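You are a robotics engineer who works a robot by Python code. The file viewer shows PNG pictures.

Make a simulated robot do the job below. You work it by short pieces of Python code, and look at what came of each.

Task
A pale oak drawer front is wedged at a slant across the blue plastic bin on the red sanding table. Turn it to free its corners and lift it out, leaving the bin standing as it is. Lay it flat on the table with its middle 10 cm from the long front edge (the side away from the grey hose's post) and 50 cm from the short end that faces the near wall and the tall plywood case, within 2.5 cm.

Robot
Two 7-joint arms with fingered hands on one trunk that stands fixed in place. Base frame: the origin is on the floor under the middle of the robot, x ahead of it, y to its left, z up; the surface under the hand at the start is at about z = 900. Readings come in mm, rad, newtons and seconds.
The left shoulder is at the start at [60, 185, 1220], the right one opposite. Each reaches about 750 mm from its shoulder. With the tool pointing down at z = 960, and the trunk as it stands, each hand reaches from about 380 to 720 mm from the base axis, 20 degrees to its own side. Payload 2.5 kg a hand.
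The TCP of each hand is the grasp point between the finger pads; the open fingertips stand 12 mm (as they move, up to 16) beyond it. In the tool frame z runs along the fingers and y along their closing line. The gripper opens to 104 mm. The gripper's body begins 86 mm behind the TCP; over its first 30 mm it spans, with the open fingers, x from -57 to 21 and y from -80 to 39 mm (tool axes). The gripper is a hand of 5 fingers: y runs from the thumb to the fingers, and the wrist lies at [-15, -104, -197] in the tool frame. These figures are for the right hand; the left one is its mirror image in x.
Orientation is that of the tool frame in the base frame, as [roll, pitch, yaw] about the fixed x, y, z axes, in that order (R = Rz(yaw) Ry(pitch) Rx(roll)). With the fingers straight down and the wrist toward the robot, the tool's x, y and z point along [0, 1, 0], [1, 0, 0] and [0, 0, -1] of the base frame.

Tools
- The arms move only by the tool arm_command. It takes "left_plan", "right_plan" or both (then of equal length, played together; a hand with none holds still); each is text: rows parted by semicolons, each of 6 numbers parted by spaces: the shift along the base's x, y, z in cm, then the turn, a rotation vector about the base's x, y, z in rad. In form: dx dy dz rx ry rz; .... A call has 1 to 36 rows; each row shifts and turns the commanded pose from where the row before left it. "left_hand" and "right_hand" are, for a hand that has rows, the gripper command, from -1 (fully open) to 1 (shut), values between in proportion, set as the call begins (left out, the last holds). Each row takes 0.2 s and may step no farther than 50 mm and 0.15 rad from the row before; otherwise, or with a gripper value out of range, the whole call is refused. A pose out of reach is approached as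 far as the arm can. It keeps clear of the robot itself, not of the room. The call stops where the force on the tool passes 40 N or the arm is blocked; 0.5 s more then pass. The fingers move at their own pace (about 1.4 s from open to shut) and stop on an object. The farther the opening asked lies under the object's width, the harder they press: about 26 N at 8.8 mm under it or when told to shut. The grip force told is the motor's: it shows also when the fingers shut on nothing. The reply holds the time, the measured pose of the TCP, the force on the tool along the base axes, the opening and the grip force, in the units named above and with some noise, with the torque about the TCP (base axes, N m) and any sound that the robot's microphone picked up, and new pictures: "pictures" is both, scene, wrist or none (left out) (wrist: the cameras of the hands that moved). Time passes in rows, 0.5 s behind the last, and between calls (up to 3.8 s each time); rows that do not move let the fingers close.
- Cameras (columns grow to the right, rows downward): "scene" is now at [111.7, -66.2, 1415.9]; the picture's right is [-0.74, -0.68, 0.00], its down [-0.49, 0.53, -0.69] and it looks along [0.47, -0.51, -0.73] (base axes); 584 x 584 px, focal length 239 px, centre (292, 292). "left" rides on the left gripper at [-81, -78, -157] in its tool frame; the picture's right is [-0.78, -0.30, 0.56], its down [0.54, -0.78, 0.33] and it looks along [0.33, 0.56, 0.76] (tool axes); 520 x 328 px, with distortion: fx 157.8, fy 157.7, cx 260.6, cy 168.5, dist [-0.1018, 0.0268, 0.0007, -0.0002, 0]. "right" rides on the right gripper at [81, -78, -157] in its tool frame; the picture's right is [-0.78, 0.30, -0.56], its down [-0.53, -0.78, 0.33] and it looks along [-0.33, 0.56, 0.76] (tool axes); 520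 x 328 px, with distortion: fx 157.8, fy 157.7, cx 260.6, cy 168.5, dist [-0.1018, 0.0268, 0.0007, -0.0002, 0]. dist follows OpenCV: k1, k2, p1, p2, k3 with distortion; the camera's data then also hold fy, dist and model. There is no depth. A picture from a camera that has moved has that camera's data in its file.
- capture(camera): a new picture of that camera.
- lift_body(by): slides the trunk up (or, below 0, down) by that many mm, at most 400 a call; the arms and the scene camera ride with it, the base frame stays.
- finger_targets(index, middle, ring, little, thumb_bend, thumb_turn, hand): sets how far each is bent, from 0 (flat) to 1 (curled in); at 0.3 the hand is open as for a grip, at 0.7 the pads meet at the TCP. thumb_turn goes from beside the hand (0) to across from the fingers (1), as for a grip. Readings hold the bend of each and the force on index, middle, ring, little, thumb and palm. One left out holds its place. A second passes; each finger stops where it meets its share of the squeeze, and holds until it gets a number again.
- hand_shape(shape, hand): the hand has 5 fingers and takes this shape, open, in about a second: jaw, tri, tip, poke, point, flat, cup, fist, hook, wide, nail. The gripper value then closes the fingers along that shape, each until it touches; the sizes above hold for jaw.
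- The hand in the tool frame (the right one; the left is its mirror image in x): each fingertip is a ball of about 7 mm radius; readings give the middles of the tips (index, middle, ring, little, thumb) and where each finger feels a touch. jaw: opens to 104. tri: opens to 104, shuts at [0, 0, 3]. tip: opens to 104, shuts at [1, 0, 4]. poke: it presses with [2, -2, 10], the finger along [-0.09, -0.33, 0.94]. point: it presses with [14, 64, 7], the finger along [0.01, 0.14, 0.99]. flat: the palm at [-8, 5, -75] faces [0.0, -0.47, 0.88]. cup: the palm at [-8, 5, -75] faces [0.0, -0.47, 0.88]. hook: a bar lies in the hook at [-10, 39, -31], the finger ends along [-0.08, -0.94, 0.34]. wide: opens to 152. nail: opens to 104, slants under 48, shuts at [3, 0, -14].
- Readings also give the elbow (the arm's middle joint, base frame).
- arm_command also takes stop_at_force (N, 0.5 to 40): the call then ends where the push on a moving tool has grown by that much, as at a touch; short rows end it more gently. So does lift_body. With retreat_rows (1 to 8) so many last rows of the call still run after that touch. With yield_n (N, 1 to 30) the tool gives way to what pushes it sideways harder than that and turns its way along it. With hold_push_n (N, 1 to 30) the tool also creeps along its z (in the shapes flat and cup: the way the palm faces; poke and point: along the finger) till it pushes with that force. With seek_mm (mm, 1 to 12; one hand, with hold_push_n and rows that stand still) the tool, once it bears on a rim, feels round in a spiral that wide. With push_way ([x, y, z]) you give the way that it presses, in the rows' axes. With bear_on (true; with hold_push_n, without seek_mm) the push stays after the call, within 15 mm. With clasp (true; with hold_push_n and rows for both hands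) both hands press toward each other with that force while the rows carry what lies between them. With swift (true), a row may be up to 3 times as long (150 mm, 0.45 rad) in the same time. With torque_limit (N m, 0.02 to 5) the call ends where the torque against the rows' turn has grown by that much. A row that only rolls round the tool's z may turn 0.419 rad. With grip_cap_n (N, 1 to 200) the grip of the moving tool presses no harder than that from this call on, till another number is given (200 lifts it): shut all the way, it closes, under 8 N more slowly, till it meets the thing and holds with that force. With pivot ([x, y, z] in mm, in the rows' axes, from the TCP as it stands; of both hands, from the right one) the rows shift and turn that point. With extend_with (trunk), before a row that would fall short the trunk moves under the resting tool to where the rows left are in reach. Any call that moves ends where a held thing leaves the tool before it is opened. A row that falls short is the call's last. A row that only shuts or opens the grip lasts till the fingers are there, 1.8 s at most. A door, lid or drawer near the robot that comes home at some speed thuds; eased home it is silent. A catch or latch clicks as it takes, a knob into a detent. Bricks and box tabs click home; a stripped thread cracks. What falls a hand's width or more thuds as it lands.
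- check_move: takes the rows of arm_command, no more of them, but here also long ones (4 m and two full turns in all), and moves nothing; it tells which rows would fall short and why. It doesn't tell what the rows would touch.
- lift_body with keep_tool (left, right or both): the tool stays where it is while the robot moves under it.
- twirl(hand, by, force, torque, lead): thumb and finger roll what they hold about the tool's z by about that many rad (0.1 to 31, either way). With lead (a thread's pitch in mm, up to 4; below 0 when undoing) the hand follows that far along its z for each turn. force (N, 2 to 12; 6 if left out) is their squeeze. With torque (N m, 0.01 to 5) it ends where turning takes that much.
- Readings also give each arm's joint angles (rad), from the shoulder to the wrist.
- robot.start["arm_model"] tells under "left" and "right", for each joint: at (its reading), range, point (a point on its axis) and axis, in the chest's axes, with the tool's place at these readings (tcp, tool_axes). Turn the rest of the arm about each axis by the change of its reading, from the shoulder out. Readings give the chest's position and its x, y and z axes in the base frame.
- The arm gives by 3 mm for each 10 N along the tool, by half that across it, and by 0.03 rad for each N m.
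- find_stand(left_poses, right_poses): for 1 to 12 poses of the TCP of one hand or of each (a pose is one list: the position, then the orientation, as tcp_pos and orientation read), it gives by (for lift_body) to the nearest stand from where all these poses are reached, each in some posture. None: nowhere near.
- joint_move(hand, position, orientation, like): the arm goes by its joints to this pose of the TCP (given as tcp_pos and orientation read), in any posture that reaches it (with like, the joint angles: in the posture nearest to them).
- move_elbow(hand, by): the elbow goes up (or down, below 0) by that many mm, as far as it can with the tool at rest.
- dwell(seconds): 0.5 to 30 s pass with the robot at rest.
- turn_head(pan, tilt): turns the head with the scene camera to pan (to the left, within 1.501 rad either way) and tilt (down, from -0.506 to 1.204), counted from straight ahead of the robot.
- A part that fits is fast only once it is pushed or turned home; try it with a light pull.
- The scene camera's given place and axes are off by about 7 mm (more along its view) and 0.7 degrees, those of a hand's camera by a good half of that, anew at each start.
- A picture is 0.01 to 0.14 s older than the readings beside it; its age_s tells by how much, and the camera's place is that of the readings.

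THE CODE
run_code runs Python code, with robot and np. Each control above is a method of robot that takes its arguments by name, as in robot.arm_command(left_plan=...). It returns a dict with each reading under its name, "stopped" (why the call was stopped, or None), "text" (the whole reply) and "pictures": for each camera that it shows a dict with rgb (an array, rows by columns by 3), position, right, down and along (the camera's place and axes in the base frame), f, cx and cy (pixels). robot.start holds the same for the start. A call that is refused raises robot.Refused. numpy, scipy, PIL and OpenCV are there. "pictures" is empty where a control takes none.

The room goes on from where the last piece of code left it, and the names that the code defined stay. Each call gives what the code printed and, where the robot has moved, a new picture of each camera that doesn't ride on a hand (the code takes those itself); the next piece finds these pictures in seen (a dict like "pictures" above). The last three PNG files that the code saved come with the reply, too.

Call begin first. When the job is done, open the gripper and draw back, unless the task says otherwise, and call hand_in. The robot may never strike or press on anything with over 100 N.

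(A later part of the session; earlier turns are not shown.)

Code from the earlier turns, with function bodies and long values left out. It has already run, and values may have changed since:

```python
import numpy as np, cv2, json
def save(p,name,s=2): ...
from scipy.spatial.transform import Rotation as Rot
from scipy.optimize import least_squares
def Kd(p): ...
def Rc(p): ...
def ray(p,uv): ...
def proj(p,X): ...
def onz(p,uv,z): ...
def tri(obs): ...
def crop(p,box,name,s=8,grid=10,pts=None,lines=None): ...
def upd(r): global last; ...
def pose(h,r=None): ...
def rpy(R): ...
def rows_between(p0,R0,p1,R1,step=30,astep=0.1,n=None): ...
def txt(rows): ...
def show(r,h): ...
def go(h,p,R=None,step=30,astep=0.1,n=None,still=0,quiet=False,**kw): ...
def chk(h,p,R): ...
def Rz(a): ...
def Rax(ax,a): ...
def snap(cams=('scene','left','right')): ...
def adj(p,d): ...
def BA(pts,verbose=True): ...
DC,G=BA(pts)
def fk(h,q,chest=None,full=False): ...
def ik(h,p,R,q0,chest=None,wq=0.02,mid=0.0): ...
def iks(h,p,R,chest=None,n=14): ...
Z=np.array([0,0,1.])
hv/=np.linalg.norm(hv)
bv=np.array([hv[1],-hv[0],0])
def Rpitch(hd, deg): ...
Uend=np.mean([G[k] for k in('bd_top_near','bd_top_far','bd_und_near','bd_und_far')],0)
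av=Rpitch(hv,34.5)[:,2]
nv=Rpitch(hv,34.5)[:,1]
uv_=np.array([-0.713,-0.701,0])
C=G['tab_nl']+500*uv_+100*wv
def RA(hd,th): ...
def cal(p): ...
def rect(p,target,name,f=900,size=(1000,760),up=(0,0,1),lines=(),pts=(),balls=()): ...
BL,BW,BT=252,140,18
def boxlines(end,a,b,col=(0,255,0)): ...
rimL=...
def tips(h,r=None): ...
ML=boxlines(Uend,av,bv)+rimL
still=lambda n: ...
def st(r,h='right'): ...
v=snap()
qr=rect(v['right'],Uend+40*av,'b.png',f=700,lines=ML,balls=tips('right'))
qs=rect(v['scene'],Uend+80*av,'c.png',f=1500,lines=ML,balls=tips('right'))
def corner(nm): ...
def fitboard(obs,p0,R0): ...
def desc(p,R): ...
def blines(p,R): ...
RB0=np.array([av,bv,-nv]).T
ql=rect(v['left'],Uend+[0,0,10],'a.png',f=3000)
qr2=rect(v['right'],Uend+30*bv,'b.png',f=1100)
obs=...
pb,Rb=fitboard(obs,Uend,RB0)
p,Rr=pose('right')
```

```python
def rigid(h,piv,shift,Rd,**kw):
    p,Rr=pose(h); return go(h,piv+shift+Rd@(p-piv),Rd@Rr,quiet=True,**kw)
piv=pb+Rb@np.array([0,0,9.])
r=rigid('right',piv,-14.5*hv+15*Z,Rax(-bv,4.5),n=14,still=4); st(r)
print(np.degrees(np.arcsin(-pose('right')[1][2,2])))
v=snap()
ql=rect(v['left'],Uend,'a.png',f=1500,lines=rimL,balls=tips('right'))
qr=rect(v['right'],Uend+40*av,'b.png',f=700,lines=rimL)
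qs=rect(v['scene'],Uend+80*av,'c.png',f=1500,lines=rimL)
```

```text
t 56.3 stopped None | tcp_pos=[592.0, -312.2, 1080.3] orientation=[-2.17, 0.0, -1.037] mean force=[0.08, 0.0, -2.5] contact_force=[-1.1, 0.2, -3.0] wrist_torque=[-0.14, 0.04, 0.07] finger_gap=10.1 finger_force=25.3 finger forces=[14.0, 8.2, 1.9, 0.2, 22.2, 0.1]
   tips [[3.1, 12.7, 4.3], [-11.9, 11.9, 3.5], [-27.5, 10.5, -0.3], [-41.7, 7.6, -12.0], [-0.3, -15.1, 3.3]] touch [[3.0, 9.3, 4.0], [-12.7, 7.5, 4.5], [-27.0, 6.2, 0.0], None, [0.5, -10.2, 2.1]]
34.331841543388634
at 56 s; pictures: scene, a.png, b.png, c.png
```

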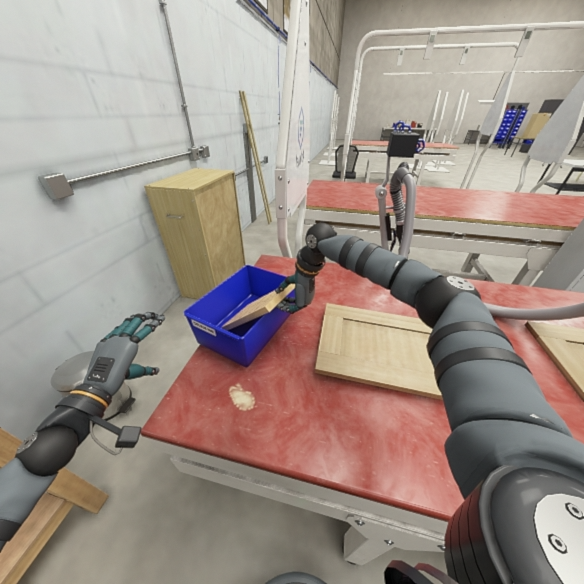

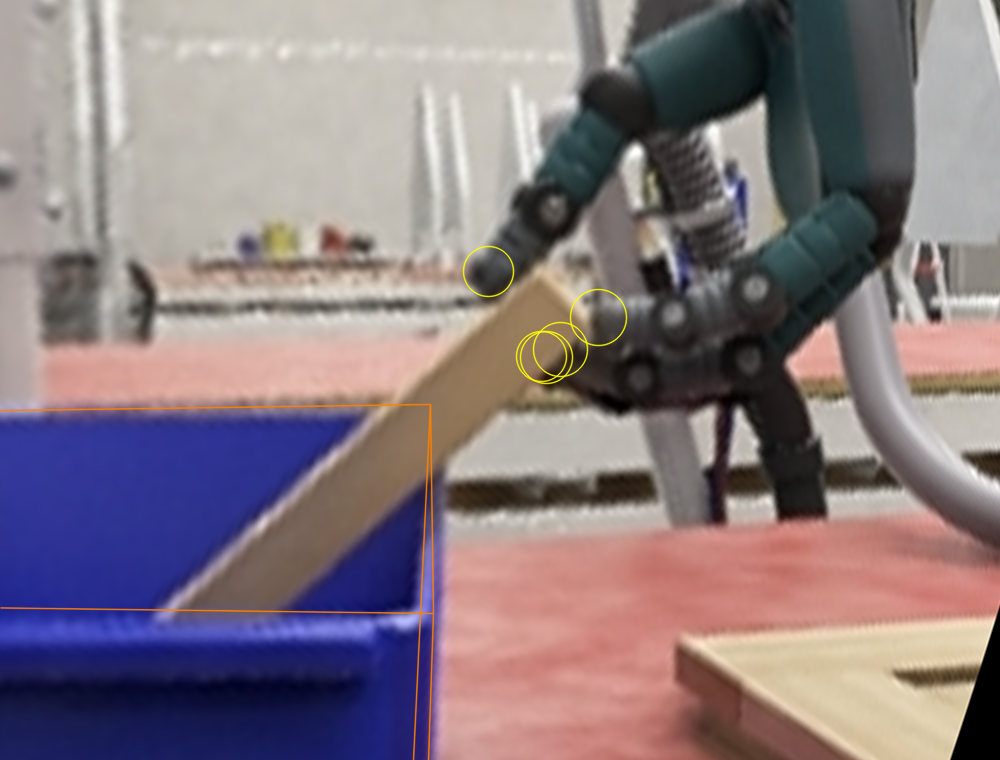

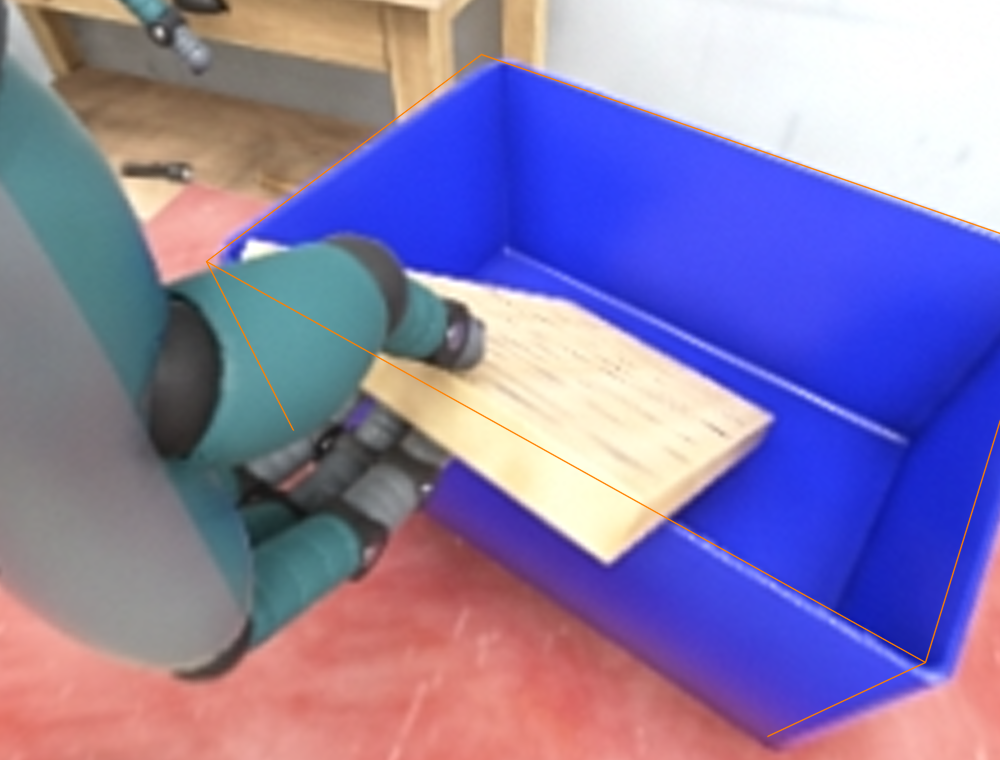

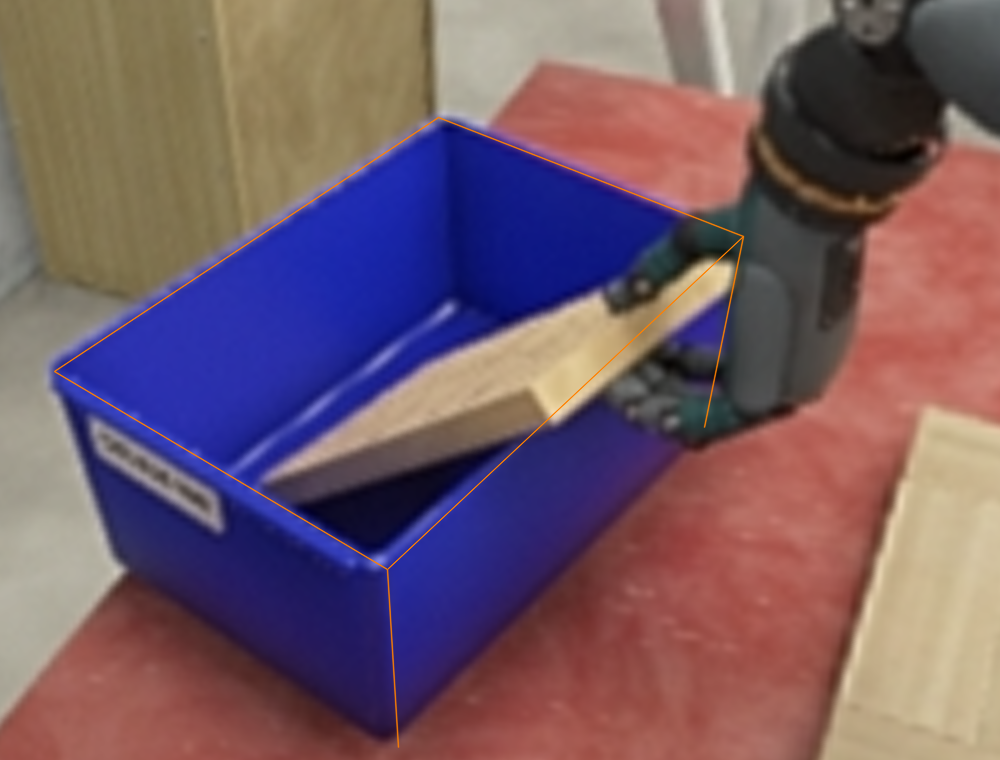

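```python
obs=[(qr,'Lft',(775,417)),(qr,'Lnt',(567,298)),(qr,'Ufu',(610,564)),(qr,'Unt',(246,238)),(qs,'Unt',(531,387)),(qs,'Unu',(552,424)),(qs,'Lnt',(258,484)),(qs,'Ufu',(738,283)),(ql,'Unt',(536,278)),(ql,'Unu',(586,330))]
pb,Rb=fitboard(obs,pb,Rb)
for sd in 'nf':
    A=pb+Rb@corner('U'+sd+'u'); B=pb+Rb@corner('L'+sd+'u'); sA=(A-G['rim_nr'])@hv; sB=(B-G['rim_nr'])@hv
    print(sd,'z at s=2',A[2]+(B[2]-A[2])*(2-sA)/(sB-sA))
r=upd(robot.arm_command(right_plan=still(6),right_hand=1,grip_cap_n=8)); st(r)
p,Rr=pose('right')
r=go('right',p-3*Rb[:,2]*-1,Rr,n=4,still=4,quiet=True); st(r)
v=snap()
ql=rect(v['left'],Uend,'a.png',f=1500,lines=rimL,balls=tips('right'))
qr=rect(v['right'],Uend+40*av,'b.png',f=700,lines=rimL)
```

```text
res [-0.4 -0.9 -0.8  0.4 -0.9 -0.1  0.4  1.4  0.3  0.1  0.4  0.2  0.9 -0.7  1.5 -1.5 -1.5 -1.1 -1.  -0.1]
end [ 585.8 -312.5 1086.6] slope 42.3 head 26.5 roll(far side down +) 0.0
   Unu [ 549.2 -252.6 1080. ] s -33.4
   Ufu [ 611.6 -377.9 1079.9] s -44.5
   Lnu [ 716.1 -169.4  910.5] s 152.5
   Lfu [ 778.5 -294.7  910.4] s 141.4
n z at s=2 1047.7463772488995
f z at s=2 1037.5614119280788
t 57.6 stopped None | tcp_pos=[592.0, -312.3, 1080.4] orientation=[-2.169, 0.004, -1.035] mean force=[-0.34, -0.01, -2.74] contact_force=[0.9, -0.6, -2.4] wrist_torque=[-0.02, 0.05, -0.04] finger_gap=11.6 finger_force=8.4 finger forces=[5.6, 3.2, 0.7, 0.1, 7.7, 0.0]
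   tips [[5.7, 12.2, 3.8], [-9.6, 12.0, 3.1], [-28.3, 11.9, 0.3], [-41.7, 7.6, -12.0], [0.5, -15.3, 3.1]] touch [[6.5, 7.3, 4.6], [-10.0, 7.7, 4.5], [-26.4, 5.4, 0.3], None, [0.5, -10.9, 2.8]]
t 59.3 stopped None | tcp_pos=[591.2, -314.6, 1076.6] orientation=[-2.169, 0.004, -1.033] mean force=[-0.26, 0.0, -2.63] contact_force=[-0.4, 0.0, -2.0] wrist_torque=[-0.01, 0.05, -0.04] finger_gap=12.0 finger_force=8.3 finger forces=[5.7, 2.9, 0.9, 0.1, 7.7, 0.0]
   tips [[5.7, 12.2, 3.8], [-11.5, 13.4, 3.6], [-28.3, 11.9, 0.3], [-43.3, 9.1, -11.9], [0.5, -15.3, 3.1]] touch [[6.3, 8.0, 4.6], [-10.2, 7.3, 4.2], [-27.1, 6.2, 1.9], None, [-0.4, -10.7, 1.5]]
at 59 s; pictures: scene, a.png, b.png
```

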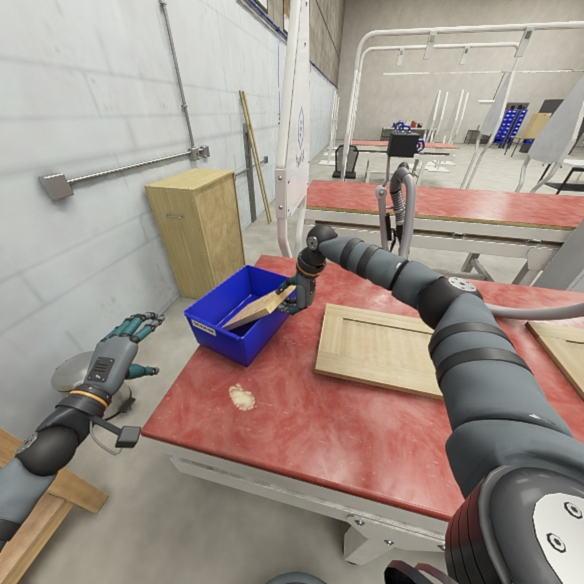

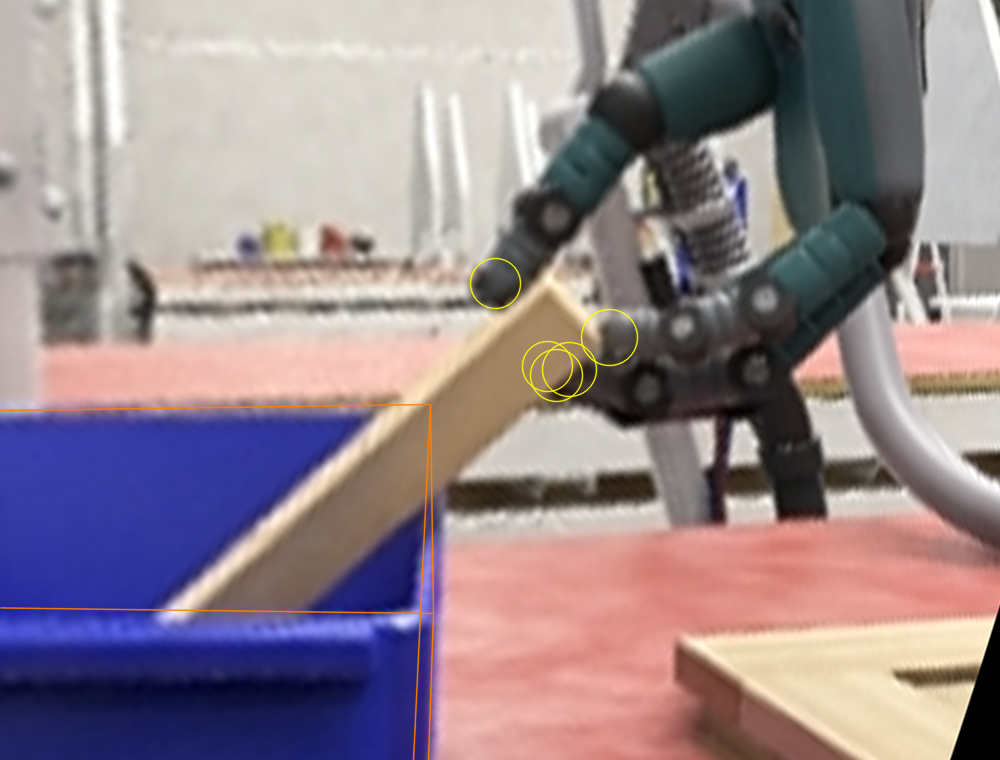

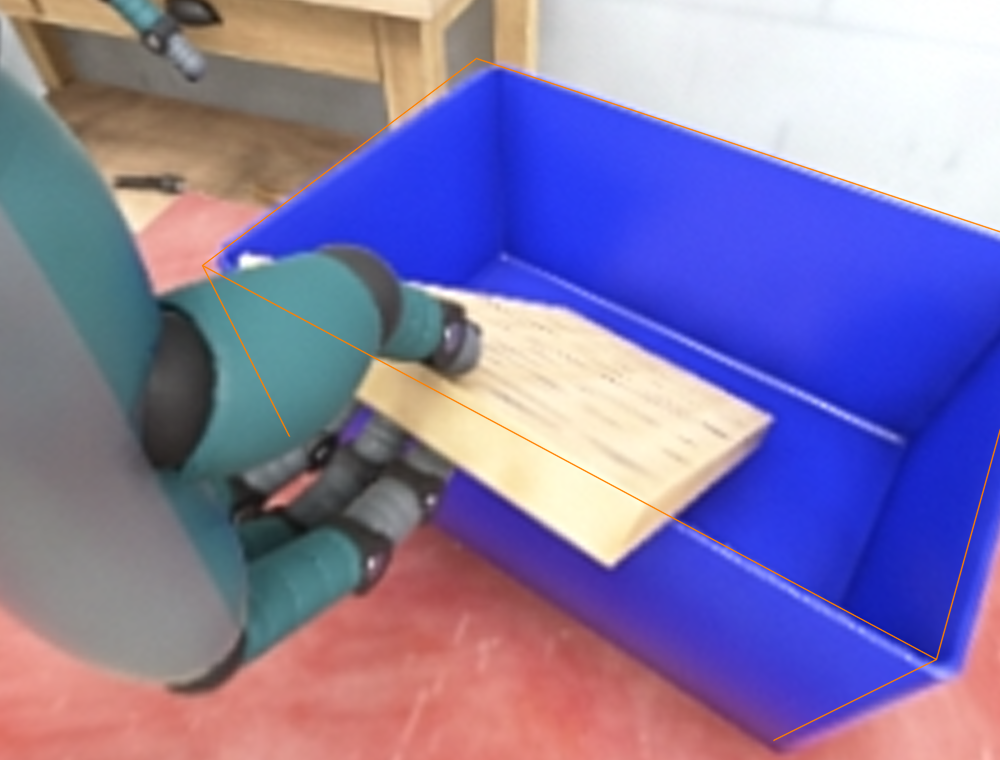

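```python
for gap in (20,25,30,36,44):
    r=upd(robot.arm_command(right_plan=still(4),right_hand=1-gap/52)); st(r)
v=snap()
ql=rect(v['left'],Uend,'a.png',f=1500,lines=rimL,balls=tips('right'))
qr=rect(v['right'],Uend+40*av,'b.png',f=700,lines=rimL)
qs=rect(v['scene'],Uend+80*av,'c.png',f=1500,lines=rimL)
```

```text
t 61.1 stopped None | tcp_pos=[591.4, -314.4, 1076.7] orientation=[-2.176, 0.0, -1.035] mean force=[-0.42, -0.54, -1.44] contact_force=[0.5, -0.3, -2.1] wrist_torque=[-0.01, -0.01, 0.03] finger_gap=19.9 finger_force=0.0 finger forces=[0.9, 0.3, 0.1, 0.0, 0.1, 0.0]
   tips [[6.3, 16.6, 4.2], [-11.3, 17.1, 3.5], [-28.0, 15.4, -0.6], [-43.6, 12.6, -11.8], [-0.8, -18.7, 2.5]] touch [[5.8, 10.6, 5.2], [-10.4, 9.8, 3.3], None, None, None]
t 62.3 stopped None | tcp_pos=[591.5, -314.3, 1077.0] orientation=[-2.173, 0.0, -1.035] mean force=[-0.01, -0.04, -0.5] contact_force=[0.2, -0.3, 0.1] wrist_torque=[-0.01, 0.02, 0.03] finger_gap=24.7 finger_force=0.1 finger forces=[0.0, 0.0, 0.0, 0.0, 0.0, 0.1]
   tips [[5.7, 18.8, 4.2], [-10.2, 19.1, 4.1], [-28.1, 19.5, 0.4], [-42.5, 21.6, -11.8], [-1.1, -20.1, 2.8]] touch None
t 63.5 stopped None | tcp_pos=[591.4, -314.3, 1076.9] orientation=[-2.176, -0.001, -1.036] mean force=[0.21, 0.06, -0.12] contact_force=[0.9, -0.6, 0.3] wrist_torque=[-0.01, -0.01, 0.01] finger_gap=29.3 finger_force=0.0 finger forces=[0.1, 0.0, 0.0, 0.1, 0.0, 0.0]
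   tips [[6.1, 22.0, 3.9], [-11.7, 22.0, 4.2], [-28.0, 23.3, -0.1], [-41.6, 25.2, -12.0], [-0.4, -23.4, 3.1]] touch None
t 64.7 stopped None | tcp_pos=[591.4, -314.3, 1076.9] orientation=[-2.176, -0.001, -1.036] mean force=[0.02, -0.14, -0.01] contact_force=[-0.1, -0.1, 0.1] wrist_torque=[-0.03, 0.0, 0.02] finger_gap=34.6 finger_force=0.1 finger forces=[0.0, 0.0, 0.0, 0.1, 0.0, 0.1]
   tips [[6.4, 24.9, 3.7], [-10.8, 24.8, 3.9], [-28.5, 26.2, -0.3], [-41.7, 27.9, -11.6], [-0.3, -25.1, 2.9]] touch None
t 65.9 stopped None | tcp_pos=[591.4, -314.3, 1076.9] orientation=[-2.176, -0.001, -1.036] mean force=[0.22, -0.06, 0.06] contact_force=[0.2, 0.9, 1.0] wrist_torque=[0.0, 0.03, 0.02] finger_gap=43.4 finger_force=0.1 finger forces=[0.0, 0.0, 0.0, 0.1, 0.0, 0.0]
   tips [[6.3, 29.6, 4.5], [-10.5, 29.0, 4.4], [-28.1, 29.7, 0.2], [-41.8, 31.5, -12.0], [0.9, -30.1, 3.1]] touch None
at 66 s; pictures: scene, a.png, b.png, c.png
```

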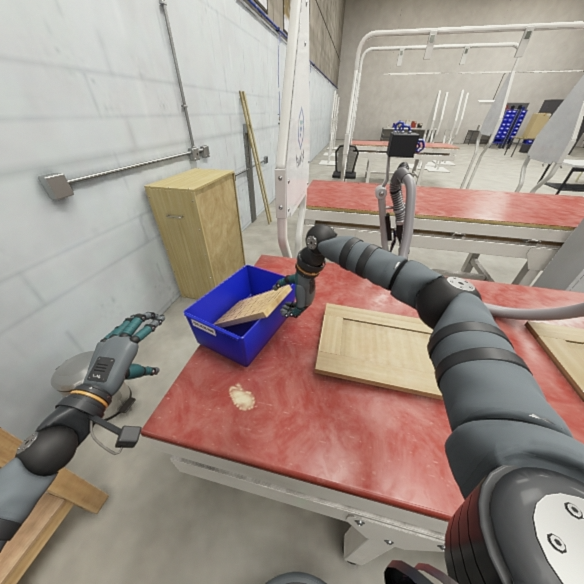

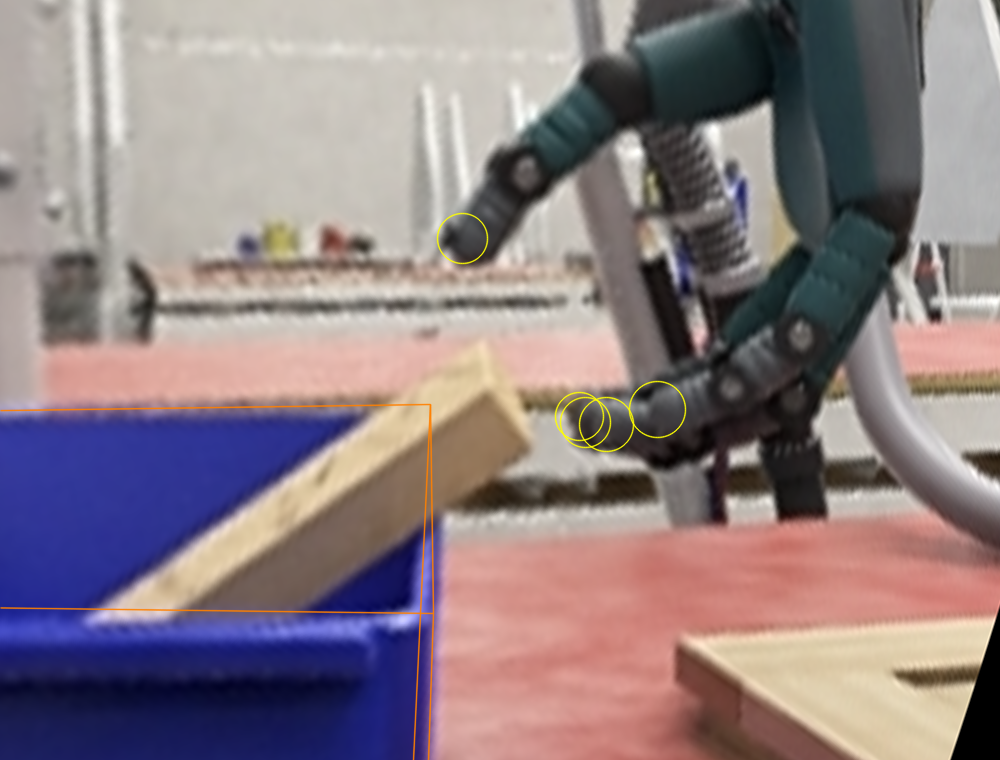

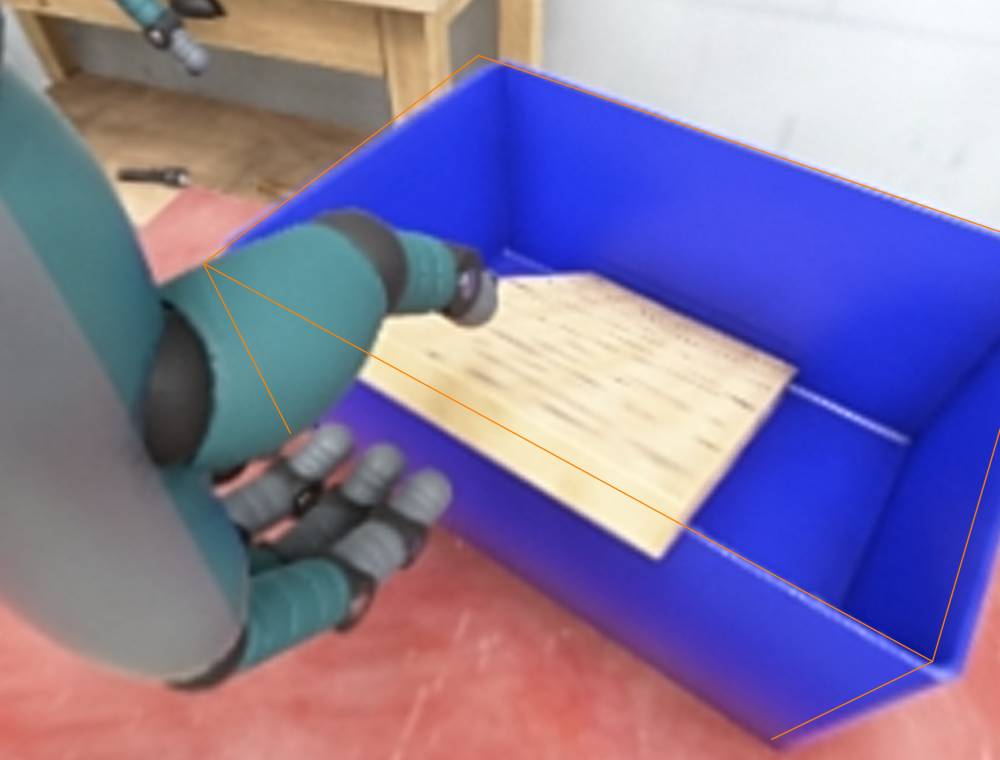

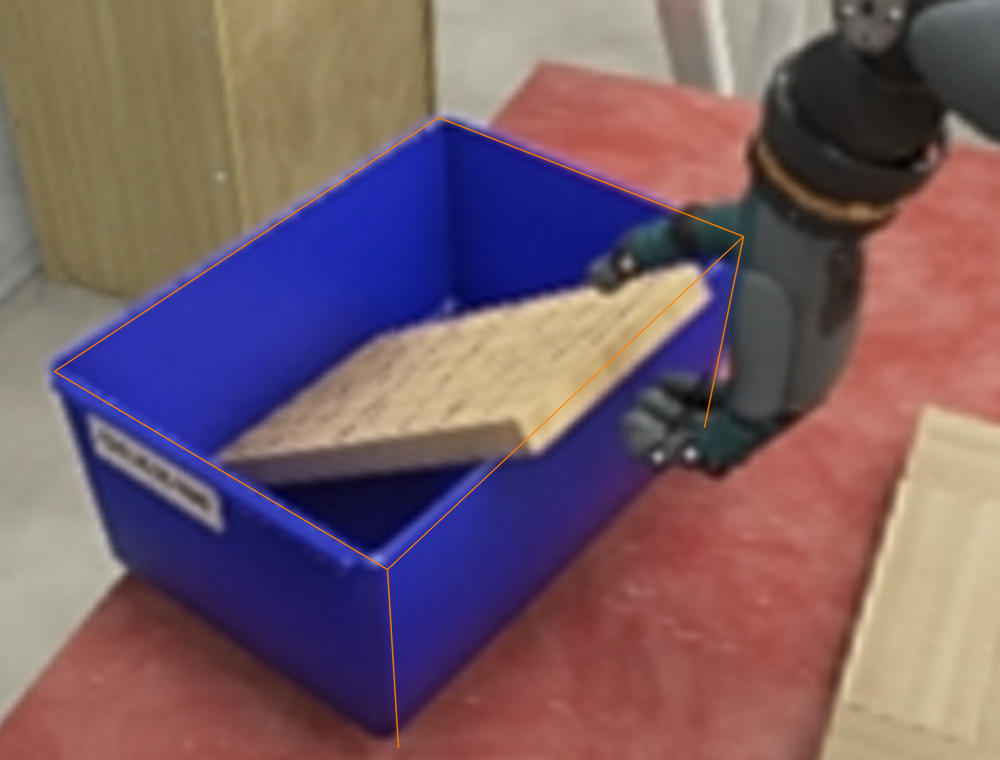

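```python
r=go('right',Uend-130*av+[0,0,40],RA(hv,30),step=20,still=1,quiet=True)
chu=[4,-1.7,1290]
Rim0=G['rim_nr']; b0=(Uend-Rim0)@bv
def SB(s,db,z): return Rim0*[1,1,0]+s*hv+(b0+db)*bv+z*Z
print(SB(-19,0,1061))
E1=C-126*uv_; E2=C+126*uv_
def arc(th,rad=215): return E1+rad*(np.cos(np.radians(th))*uv_+np.sin(np.radians(th))*Z)+9*Z
way=[(Uend+14*av,Rpitch(hv,42)),(SB(0,-10,1110),Rpitch(hv,58)),(SB(35,-25,1148),Rpitch(hv,78)),(SB(35,-25,1300),Rpitch(hv,78)),(SB(-100,-25,1300),Rpitch(hv,85)),(E1+[0,0,300],Rpitch(-uv_,90)),(arc(90),Rpitch(-uv_,90)),(arc(60),Rpitch(-uv_,70)),(arc(30),Rpitch(-uv_,48)),(arc(5),Rpitch(-uv_,48)),(arc(3)+30*uv_,Rpitch(-uv_,70))]
sol=iks('right',*way[0],chu)
def track(q,way,ch):
    for (p0,R0),(p1,R1) in zip(way[:-1],way[1:]):
        rv=Rot.from_matrix(R1@R0.T).as_rotvec()
        for t in np.linspace(0,1,6)[1:]:
            q,e=ik('right',p0+(p1-p0)*t,Rot.from_rotvec(rv*t).as_matrix()@R0,q,ch,wq=0.03,mid=0.02)
        P=fk('right',q,ch,True)[2]; print('     ',q.round(2),round(e,1),P[3].round(0),P[5].round(0))
for q in sol:
    print('start',q.round(2)); track(q,way,chu)
```

```text
[ 597.601 -305.155 1061.   ]
    q [ 0.77  0.97 -0.93  1.04 -0.09  0.59  1.23] elbow [ 185. -398. 1180.] wrist [ 429. -424. 1108.]
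    q [ 1.26  1.02 -1.84  1.04 -2.38 -0.68 -2.37] elbow [ 210. -404. 1237.] wrist [ 429. -424. 1108.]
    q [ 0.55  0.43  0.32  1.04  1.57 -1.04 -1.37] elbow [ 205. -303. 1094.] wrist [ 429. -424. 1108.]
start [ 0.77  0.97 -0.93  1.04 -0.09  0.59  1.23]
      [ 1.38  1.1  -1.54  1.24 -0.56  0.43  1.99] 0.1 [ 199. -415. 1265.] [ 451. -399. 1222.]
      [ 1.77  0.79 -1.86  0.97 -0.95  0.76  2.57] 0.0 [ 261. -363. 1326.] [ 516. -343. 1319.]
      [ 1.99  0.59 -1.73  0.58 -1.    1.17  2.57] 0.1 [ 277. -318. 1384.] [ 516. -343. 1471.]
      [ 2.15  1.04 -1.71  1.15 -1.16  1.35  2.75] 0.0 [ 190. -407. 1373.] [ 419. -401. 1487.]
      [ 0.57  1.8  -0.22  2.24 -1.07  1.09  2.95] 1.4 [  47. -448. 1349.] [ 263. -320. 1396.]
      [ 0.27  2.02 -0.38  2.33 -1.06  0.6   2.78] 0.1 [  49. -430. 1402.] [ 264. -318. 1321.]
      [ 1.2   2.27 -1.63  2.22 -0.42  0.75  1.57] 0.0 [ -88. -403. 1348.] [ 144. -437. 1245.]
      [ 1.56  2.18 -2.37  1.62  0.    1.27  0.78] 0.1 [ -83. -413. 1278.] [  56. -523. 1093.]
      [ 2.28  2.45 -2.52  1.18 -0.61  1.56  1.  ] 0.1 [ -81. -365. 1147.] [  36. -542. 1004.]
      [ 1.86  2.31 -2.44  1.49 -0.6   1.15  1.05] 0.0 [ -99. -393. 1227.] [  46. -533. 1070.]
start [ 1.26  1.02 -1.84  1.04 -2.38 -0.68 -2.37]
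      [ 1.88  0.99 -2.38  1.24 -2.66 -0.42 -1.86] 0.1 [ 217. -402. 1326.] [ 451. -399. 1222.]
      [ 1.95  0.74 -2.52  1.03 -2.81 -0.52 -1.48] 49.7 [ 260. -357. 1353.] [ 501. -367. 1267.]
      [ 1.85  0.46 -2.52  0.08 -2.81 -1.31 -1.09] 73.1 [ 302. -294. 1345.] [ 523. -407. 1408.]
      [ 1.89  0.69 -2.52  0.08 -2.81 -1.68 -1.12] 110.9 [ 271. -347. 1345.] [ 459. -509. 1407.]
      [ 1.72  0.7  -2.52  0.27 -2.81 -1.96 -1.27] 212.7 [ 275. -350. 1307.] [ 488. -490. 1301.]
      [ 1.44  0.64 -2.52  0.08 -2.81 -1.96 -1.39] 203.4 [ 281. -337. 1247.] [ 484. -489. 1220.]
      [ 0.37  2.33 -1.31  2.22 -2.67 -0.76 -2.43] 0.0 [   3. -392. 1453.] [ 144. -437. 1245.]
      [ 0.42  1.84 -1.88  1.62 -2.47 -1.46 -2.92] 0.1 [  34. -449. 1337.] [  56. -523. 1093.]
      [-0.53  1.45 -1.04  1.17 -2.42 -1.6  -2.95] 0.3 [  44. -450. 1243.] [  37. -543. 1004.]
      [ 0.49  1.75 -2.01  1.49 -2.53 -1.15 -2.93] 0.0 [  40. -453. 1313.] [  46. -533. 1070.]
start [ 0.55  0.43  0.32  1.04  1.57 -1.04 -1.37]
      [ 0.7   0.57  0.07  1.24  1.26 -1.12 -0.8 ] 0.0 [ 222. -331. 1130.] [ 451. -399. 1222.]
      [ 1.15  0.53 -0.31  0.97  1.03 -1.34 -0.55] 0.0 [ 285. -315. 1213.] [ 516. -343. 1319.]
      [ 1.68  0.46 -0.48  0.58  1.06 -1.49 -0.56] 0.1 [ 304. -295. 1337.] [ 516. -342. 1471.]
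      [ 1.57  0.9  -0.64  1.15  1.41 -1.72 -0.35] 0.0 [ 238. -388. 1307.] [ 419. -401. 1487.]
      [ 1.21  1.61 -0.75  2.24  1.94 -1.28 -0.09] 0.0 [  69. -454. 1304.] [ 264. -318. 1397.]
      [ 1.06  1.71 -0.96  2.33  1.8  -0.96 -0.17] 0.0 [  47. -454. 1312.] [ 264. -318. 1321.]
      [ 1.59  2.31 -1.78  2.22  2.38 -0.9  -1.26] 0.0 [-106. -397. 1283.] [ 144. -437. 1245.]
      [ 2.01  2.47 -2.27  1.62  2.62 -1.38 -1.92] 0.0 [-117. -363. 1193.] [  56. -523. 1093.]
      [ 2.31  2.49 -2.47  1.18  2.46 -1.58 -2.11] 0.0 [ -80. -359. 1139.] [  36. -542. 1004.]
      [ 2.02  2.43 -2.36  1.49  2.3  -1.26 -1.95] 0.0 [-109. -371. 1193.] [  46. -533. 1070.]
at 68 s; pictures: scene
```

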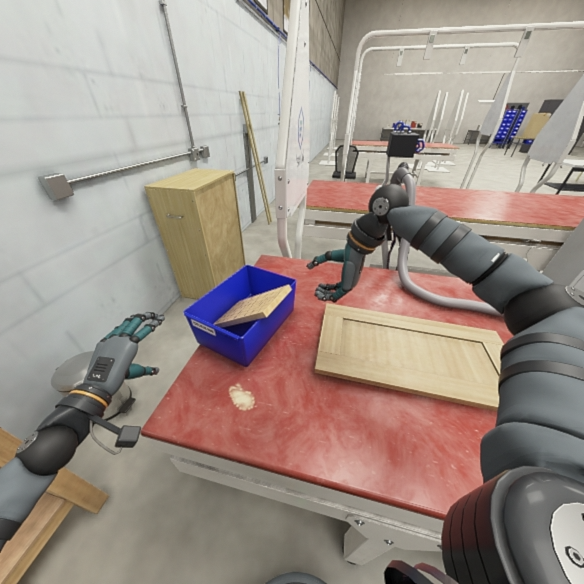

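```python
r=go('right',[450,-380,1220],RA(hv,30),step=25,quiet=True)
r=upd(robot.lift_body(by=10)); print(r['chest position'])
Pp=np.array([500,-365,1220.])
q,e=ik('right',Pp,Rpitch(hv,55),np.array([0.9,0.9,-0.3,1.6,1.3,-1.1,-0.7]),mid=0.02); print(q,e)
r=upd(robot.joint_move(hand='right',position=Pp.tolist(),orientation=rpy(Rpitch(hv,55)),like=q.tolist())); show(r,'right')
r=go('right',Uend-60*av,Rpitch(hv,42),step=20,still=2,right_hand=0.1)
v=snap()
ql=rect(v['left'],Uend,'a.png',f=1500,lines=ML,balls=tips('right'))
qr=rect(v['right'],Uend+40*av,'b.png',f=700,lines=ML,balls=tips('right'))
qs=rect(v['scene'],Uend+80*av,'c.png',f=1500,lines=ML)
```

```text
[4.1, -2.0, 1289.6]
[ 0.468  0.973  0.318  1.533  1.628 -1.263 -0.624] 0.03176834158352257
t 75.7 stopped None
   right tcp_pos [500.0, -364.8, 1219.1]
   right orientation [2.528, 0.0, 2.108]
   right contact_force [-0.4, 0.1, 0.4]
   right wrist_torque [-0.02, 0.02, 0.0]
   right finger_gap 43.2
   right finger_force 0.2
   right finger forces [0.1, 0.0, 0.0, 0.0, 0.0, 0.0]
   right joint angles [0.232, 1.354, 0.119, 1.559, 2.093, -0.867, -0.744]
   right elbow [93.5, -447.9, 1241.1]
t 78.4 stopped None
   right tcp_pos [553.6, -331.4, 1095.1]
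   right orientation [2.31, 0.002, 2.119]
   right contact_force [-0.5, 0.2, 0.1]
   right wrist_torque [-0.02, 0.0, -0.01]
   right finger_gap 45.4
   right finger_force 0.2
   right finger forces [0.0, 0.1, 0.1, 0.1, 0.0, 0.0]
   right joint angles [0.278, 0.852, 0.045, 1.342, 2.086, -0.787, -1.262]
   right elbow [129.7, -387.9, 1125.7]
at 78 s; pictures: scene, a.png, b.png, c.png
```

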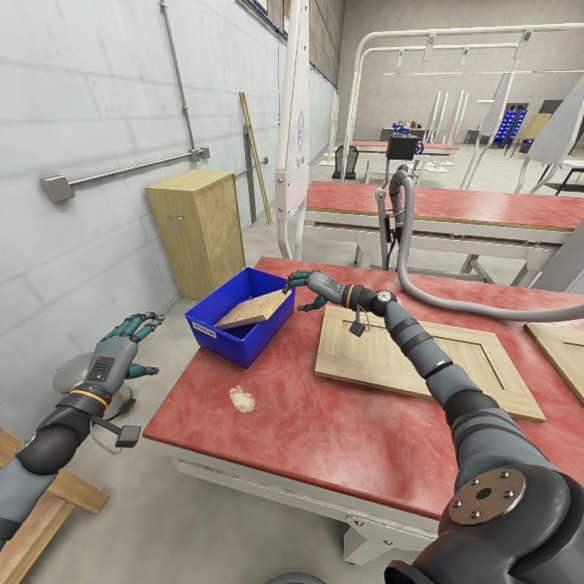

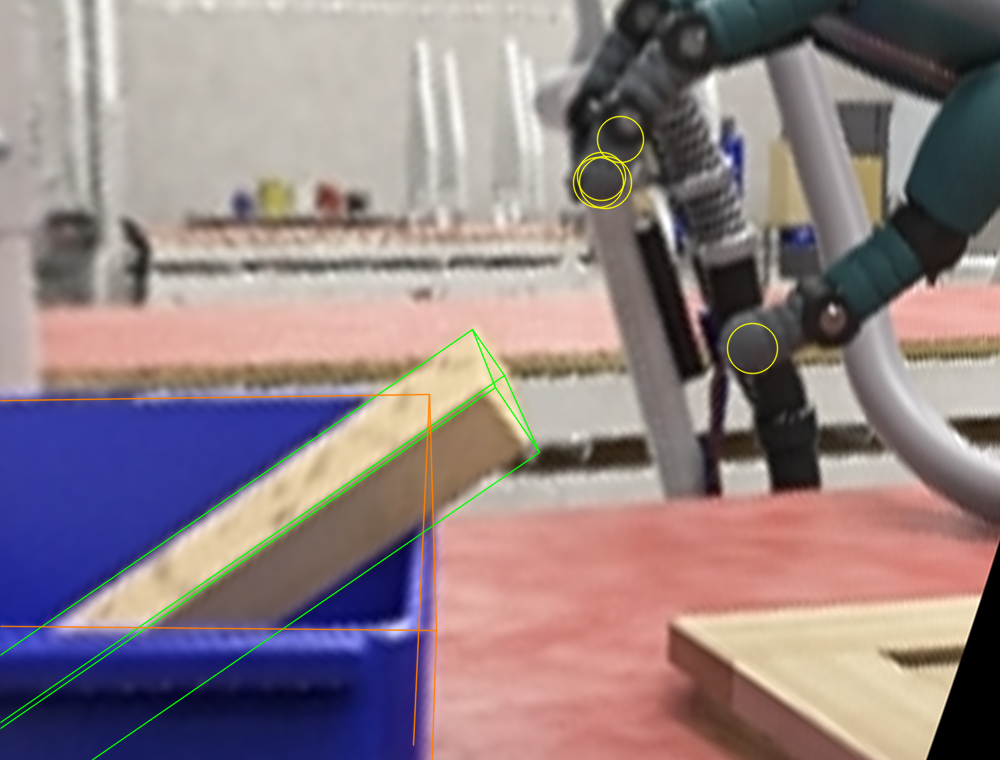

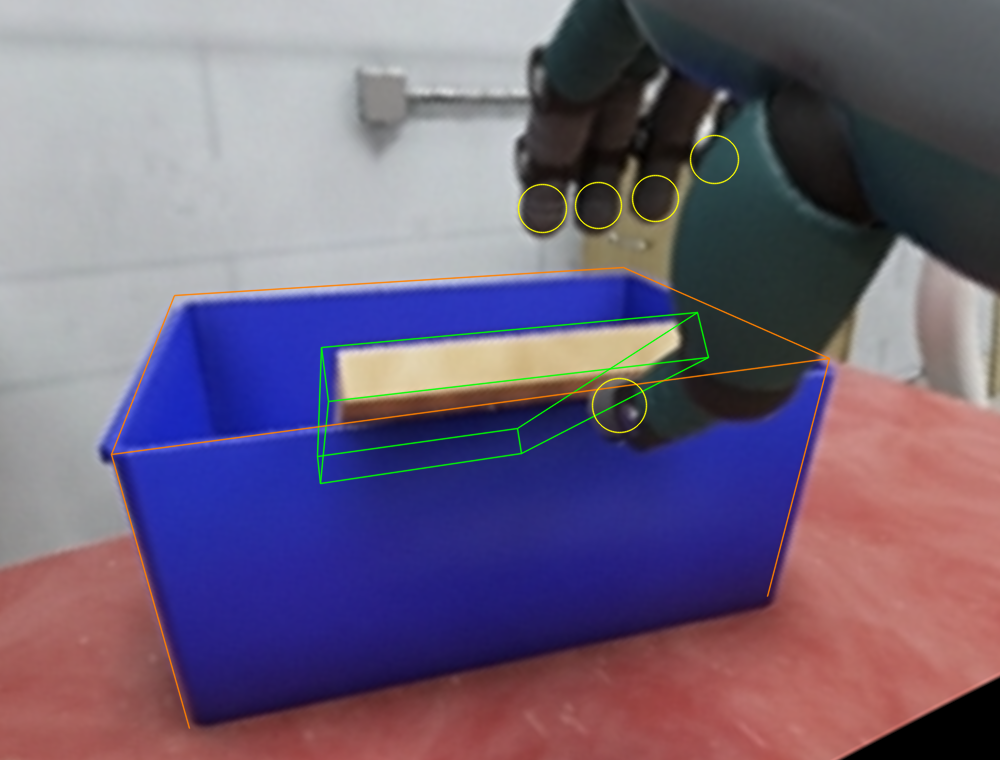

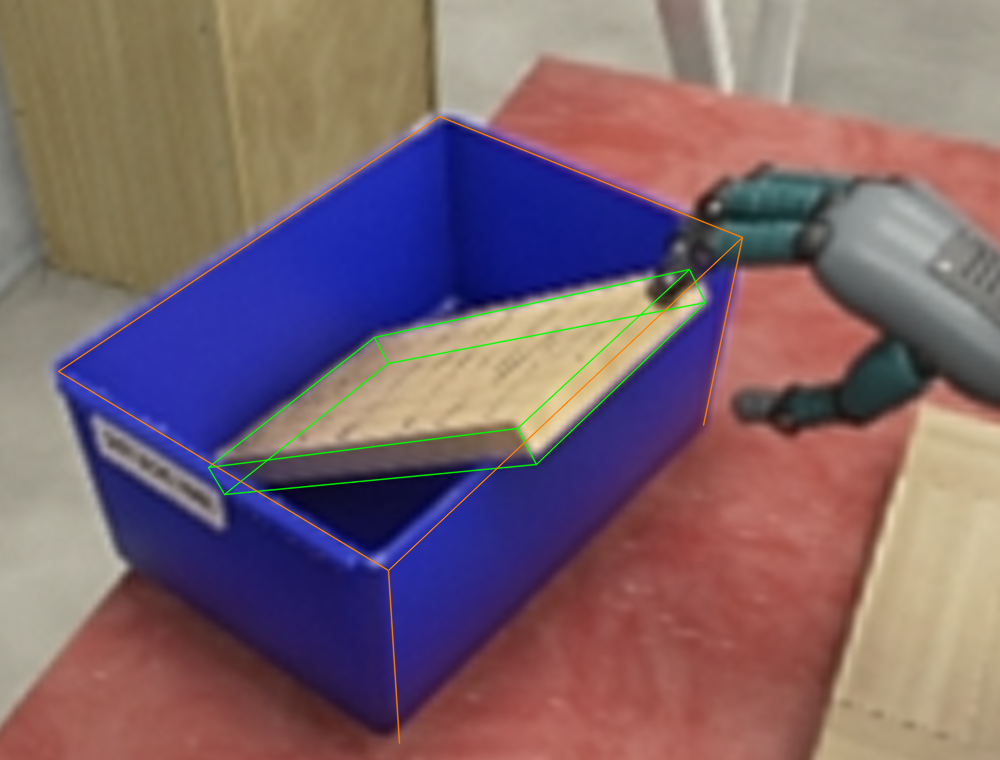

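```python
obs=[(ql,'Unt',(492,388)),(ql,'Unu',(527,441)),(ql,'Uft',(474,338)),(qr,'Unt',(339,351)),(qr,'Unu',(342,401)),(qr,'Uft',(677,322)),(qs,'Unt',(520,421)),(qs,'Unu',(537,455)),(qs,'Lft',(377,336))]
pb,Rb=fitboard(obs,Uend,RB0)
a1=Rb[:,0]; b1=Rb[:,1]; n1=-Rb[:,2]
h1=a1*[1,1,0]; h1/=np.linalg.norm(h1)
Rg=Rpitch(h1,41)
thumb=pb+14.5*a1-15*n1
T2=thumb-Rg@np.array([0,-15,3.])-2*b1
print(T2,(T2-pb)@Rb)
r=go('right',T2-30*a1,Rg,step=15,still=2,right_hand=0.25,quiet=True)
r=go('right',T2,Rg,step=4,still=3,stop_at_force=3,quiet=True); st(r)
print((tips('right')-pb)@Rb,(tips('right')-Rim0)@hv)
v=snap()
ql=rect(v['left'],Uend,'a.png',f=2000,balls=tips('right'))
qr=rect(v['right'],Uend,'b.png',f=900,lines=blines(pb,Rb),balls=tips('right'))
```

```text
res [-0.8  0.3  0.5  1.7 -2.7  0.6 -1.9 -0.8 -0.9  0.   5.2 -0.8 -0.2  0.4  0.1  0.6 -2.2  1.4]
end [ 602.3 -306.4 1058.5] slope 34.6 head 33.7 roll(far side down +) 1.5
   Unu [ 560.1 -250.1 1053. ] s -22.8
   Ufu [ 635.7 -367.9 1049.3] s -18.7
   Lnu [ 732.6 -135.   909.8] s 184.4
   Lfu [ 808.2 -252.8  906.1] s 188.5
[ 610.095 -298.239 1051.291] [13.186 -2.488 -0.233]
t 82.2 stopped None | tcp_pos=[611.8, -299.0, 1052.1] orientation=[2.285, 0.004, 2.154] mean force=[-0.15, -0.21, -0.26] contact_force=[0.4, 0.7, -1.0] wrist_torque=[0.0, 0.0, 0.01] finger_gap=39.4 finger_force=0.2 finger forces=[0.1, 0.0, 0.0, 0.0, 0.1, 0.1]
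   tips [[6.0, 27.1, 3.5], [-11.6, 26.3, 4.1], [-28.0, 26.6, 0.0], [-42.3, 28.9, -11.8], [0.2, -28.0, 1.9]] touch None
[[ 20.04   -7.757 -27.86 ]
 [ 20.43    9.865 -27.566]
 [ 16.277  26.204 -28.842]
 [  4.704  40.304 -32.879]
 [ 12.361  -0.253  26.518]] [ 16.463  17.133  14.924   8.121 -20.554]
at 82 s; pictures: scene, a.png, b.png
```

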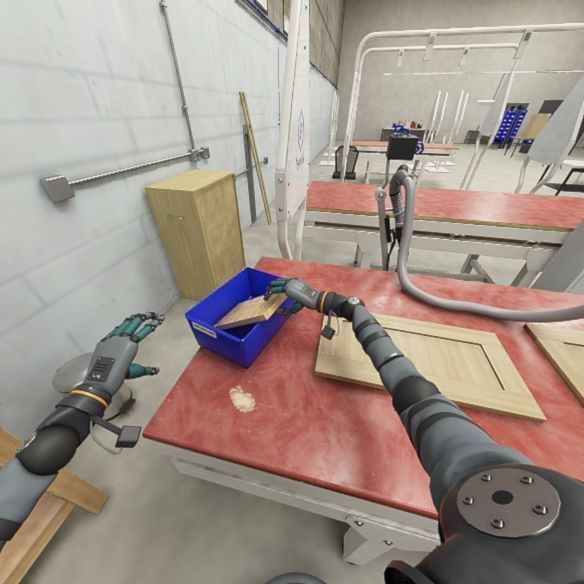

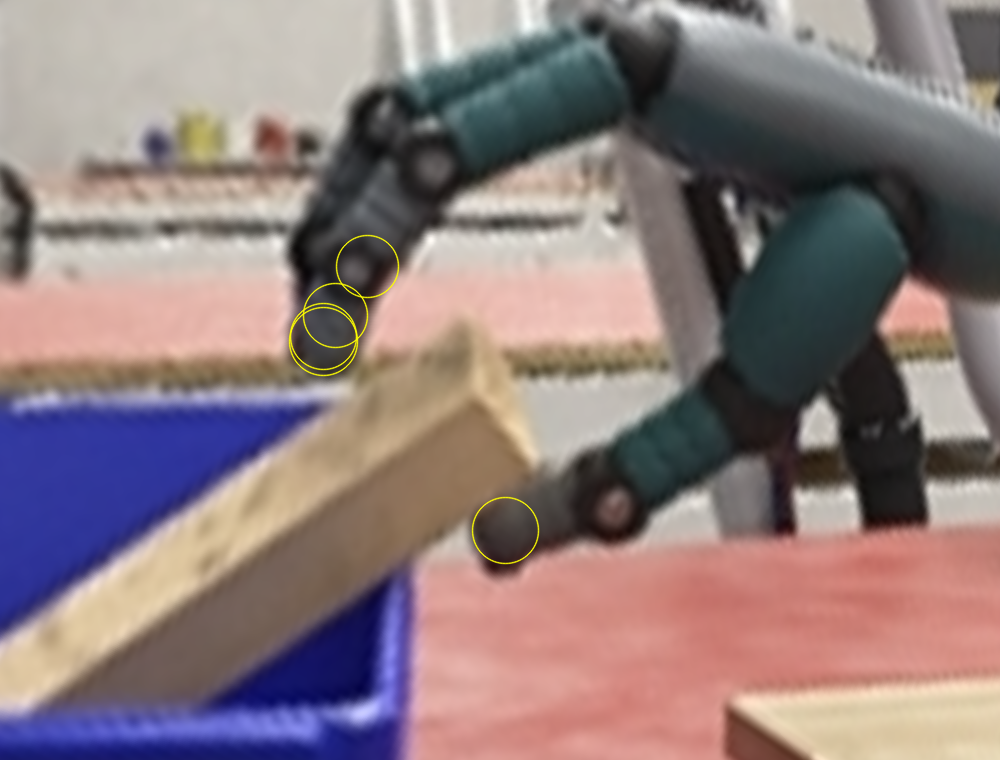

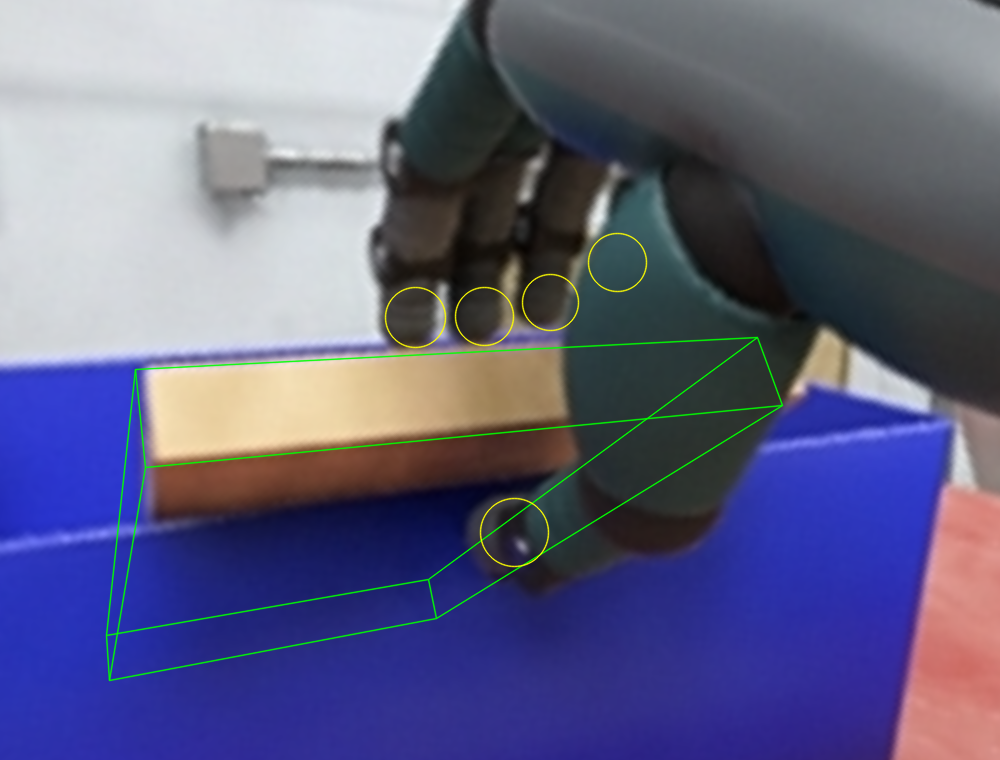

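```python
r=upd(robot.arm_command(right_plan=still(8),right_hand=1,grip_cap_n=6)); st(r)
p,Rr=pose('right')
r=go('right',p+4*n1,Rr,n=3,still=3,quiet=True); st(r)
r=upd(robot.arm_command(right_plan=still(5),right_hand=1,grip_cap_n=200)); st(r)
v=snap()
ql=rect(v['left'],Uend,'a.png',f=2000,balls=tips('right'))
qr=rect(v['right'],Uend,'b.png',f=900,lines=blines(pb,Rb),balls=tips('right'))
```

```text
t 84.8 stopped None | tcp_pos=[611.6, -297.6, 1052.1] orientation=[2.282, 0.005, 2.156] mean force=[0.47, 0.31, 1.28] contact_force=[1.5, -0.3, 3.1] wrist_torque=[-0.03, -0.03, 0.02] finger_gap=12.4 finger_force=6.1 finger forces=[3.4, 2.1, 1.4, 0.7, 5.5, 0.0]
   tips [[6.3, 12.7, 4.1], [-11.2, 12.9, 4.3], [-27.1, 11.9, -0.2], [-41.5, 9.6, -11.8], [-0.1, -16.4, 3.9]] touch [[7.0, 8.1, 4.7], [-11.2, 6.5, 5.5], [-27.2, 6.6, 1.1], [-41.7, 3.9, -11.3], [0.6, -11.5, 2.1]]
t 86.3 stopped None | tcp_pos=[612.8, -296.2, 1053.4] orientation=[2.284, 0.004, 2.155] mean force=[-0.99, -0.41, -1.82] contact_force=[-0.8, -0.1, -1.3] wrist_torque=[-0.02, -0.04, 0.04] finger_gap=11.5 finger_force=6.2 finger forces=[2.3, 1.1, 0.5, 0.2, 6.2, 0.0]
   tips [[6.3, 12.9, 3.8], [-11.4, 12.2, 4.5], [-27.2, 11.6, -0.2], [-41.5, 9.6, -11.8], [-0.3, -17.3, 2.4]] touch [[6.2, 6.4, 5.6], [-11.5, 5.8, 4.4], [-26.7, 4.7, 1.0], None, [0.8, -11.8, 2.9]]
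t 87.4 stopped None | tcp_pos=[613.0, -296.0, 1053.6] orientation=[2.283, 0.005, 2.157] mean force=[-0.43, 0.04, -2.14] contact_force=[-0.6, 0.0, -2.3] wrist_torque=[-0.08, -0.09, 0.05] finger_gap=9.0 finger_force=26.6 finger forces=[13.9, 6.3, 2.5, 1.6, 26.2, 0.0]
   tips [[8.0, 10.6, 3.5], [-10.3, 10.9, 4.1], [-27.1, 10.1, -0.3], [-42.5, 7.4, -13.6], [0.6, -16.4, 3.1]] touch [[8.3, 7.1, 4.1], [-11.0, 6.1, 3.7], [-28.7, 4.7, -0.1], [-42.1, 2.9, -11.7], [0.3, -10.5, 3.3]]
at 87 s; pictures: scene, a.png, b.png
```

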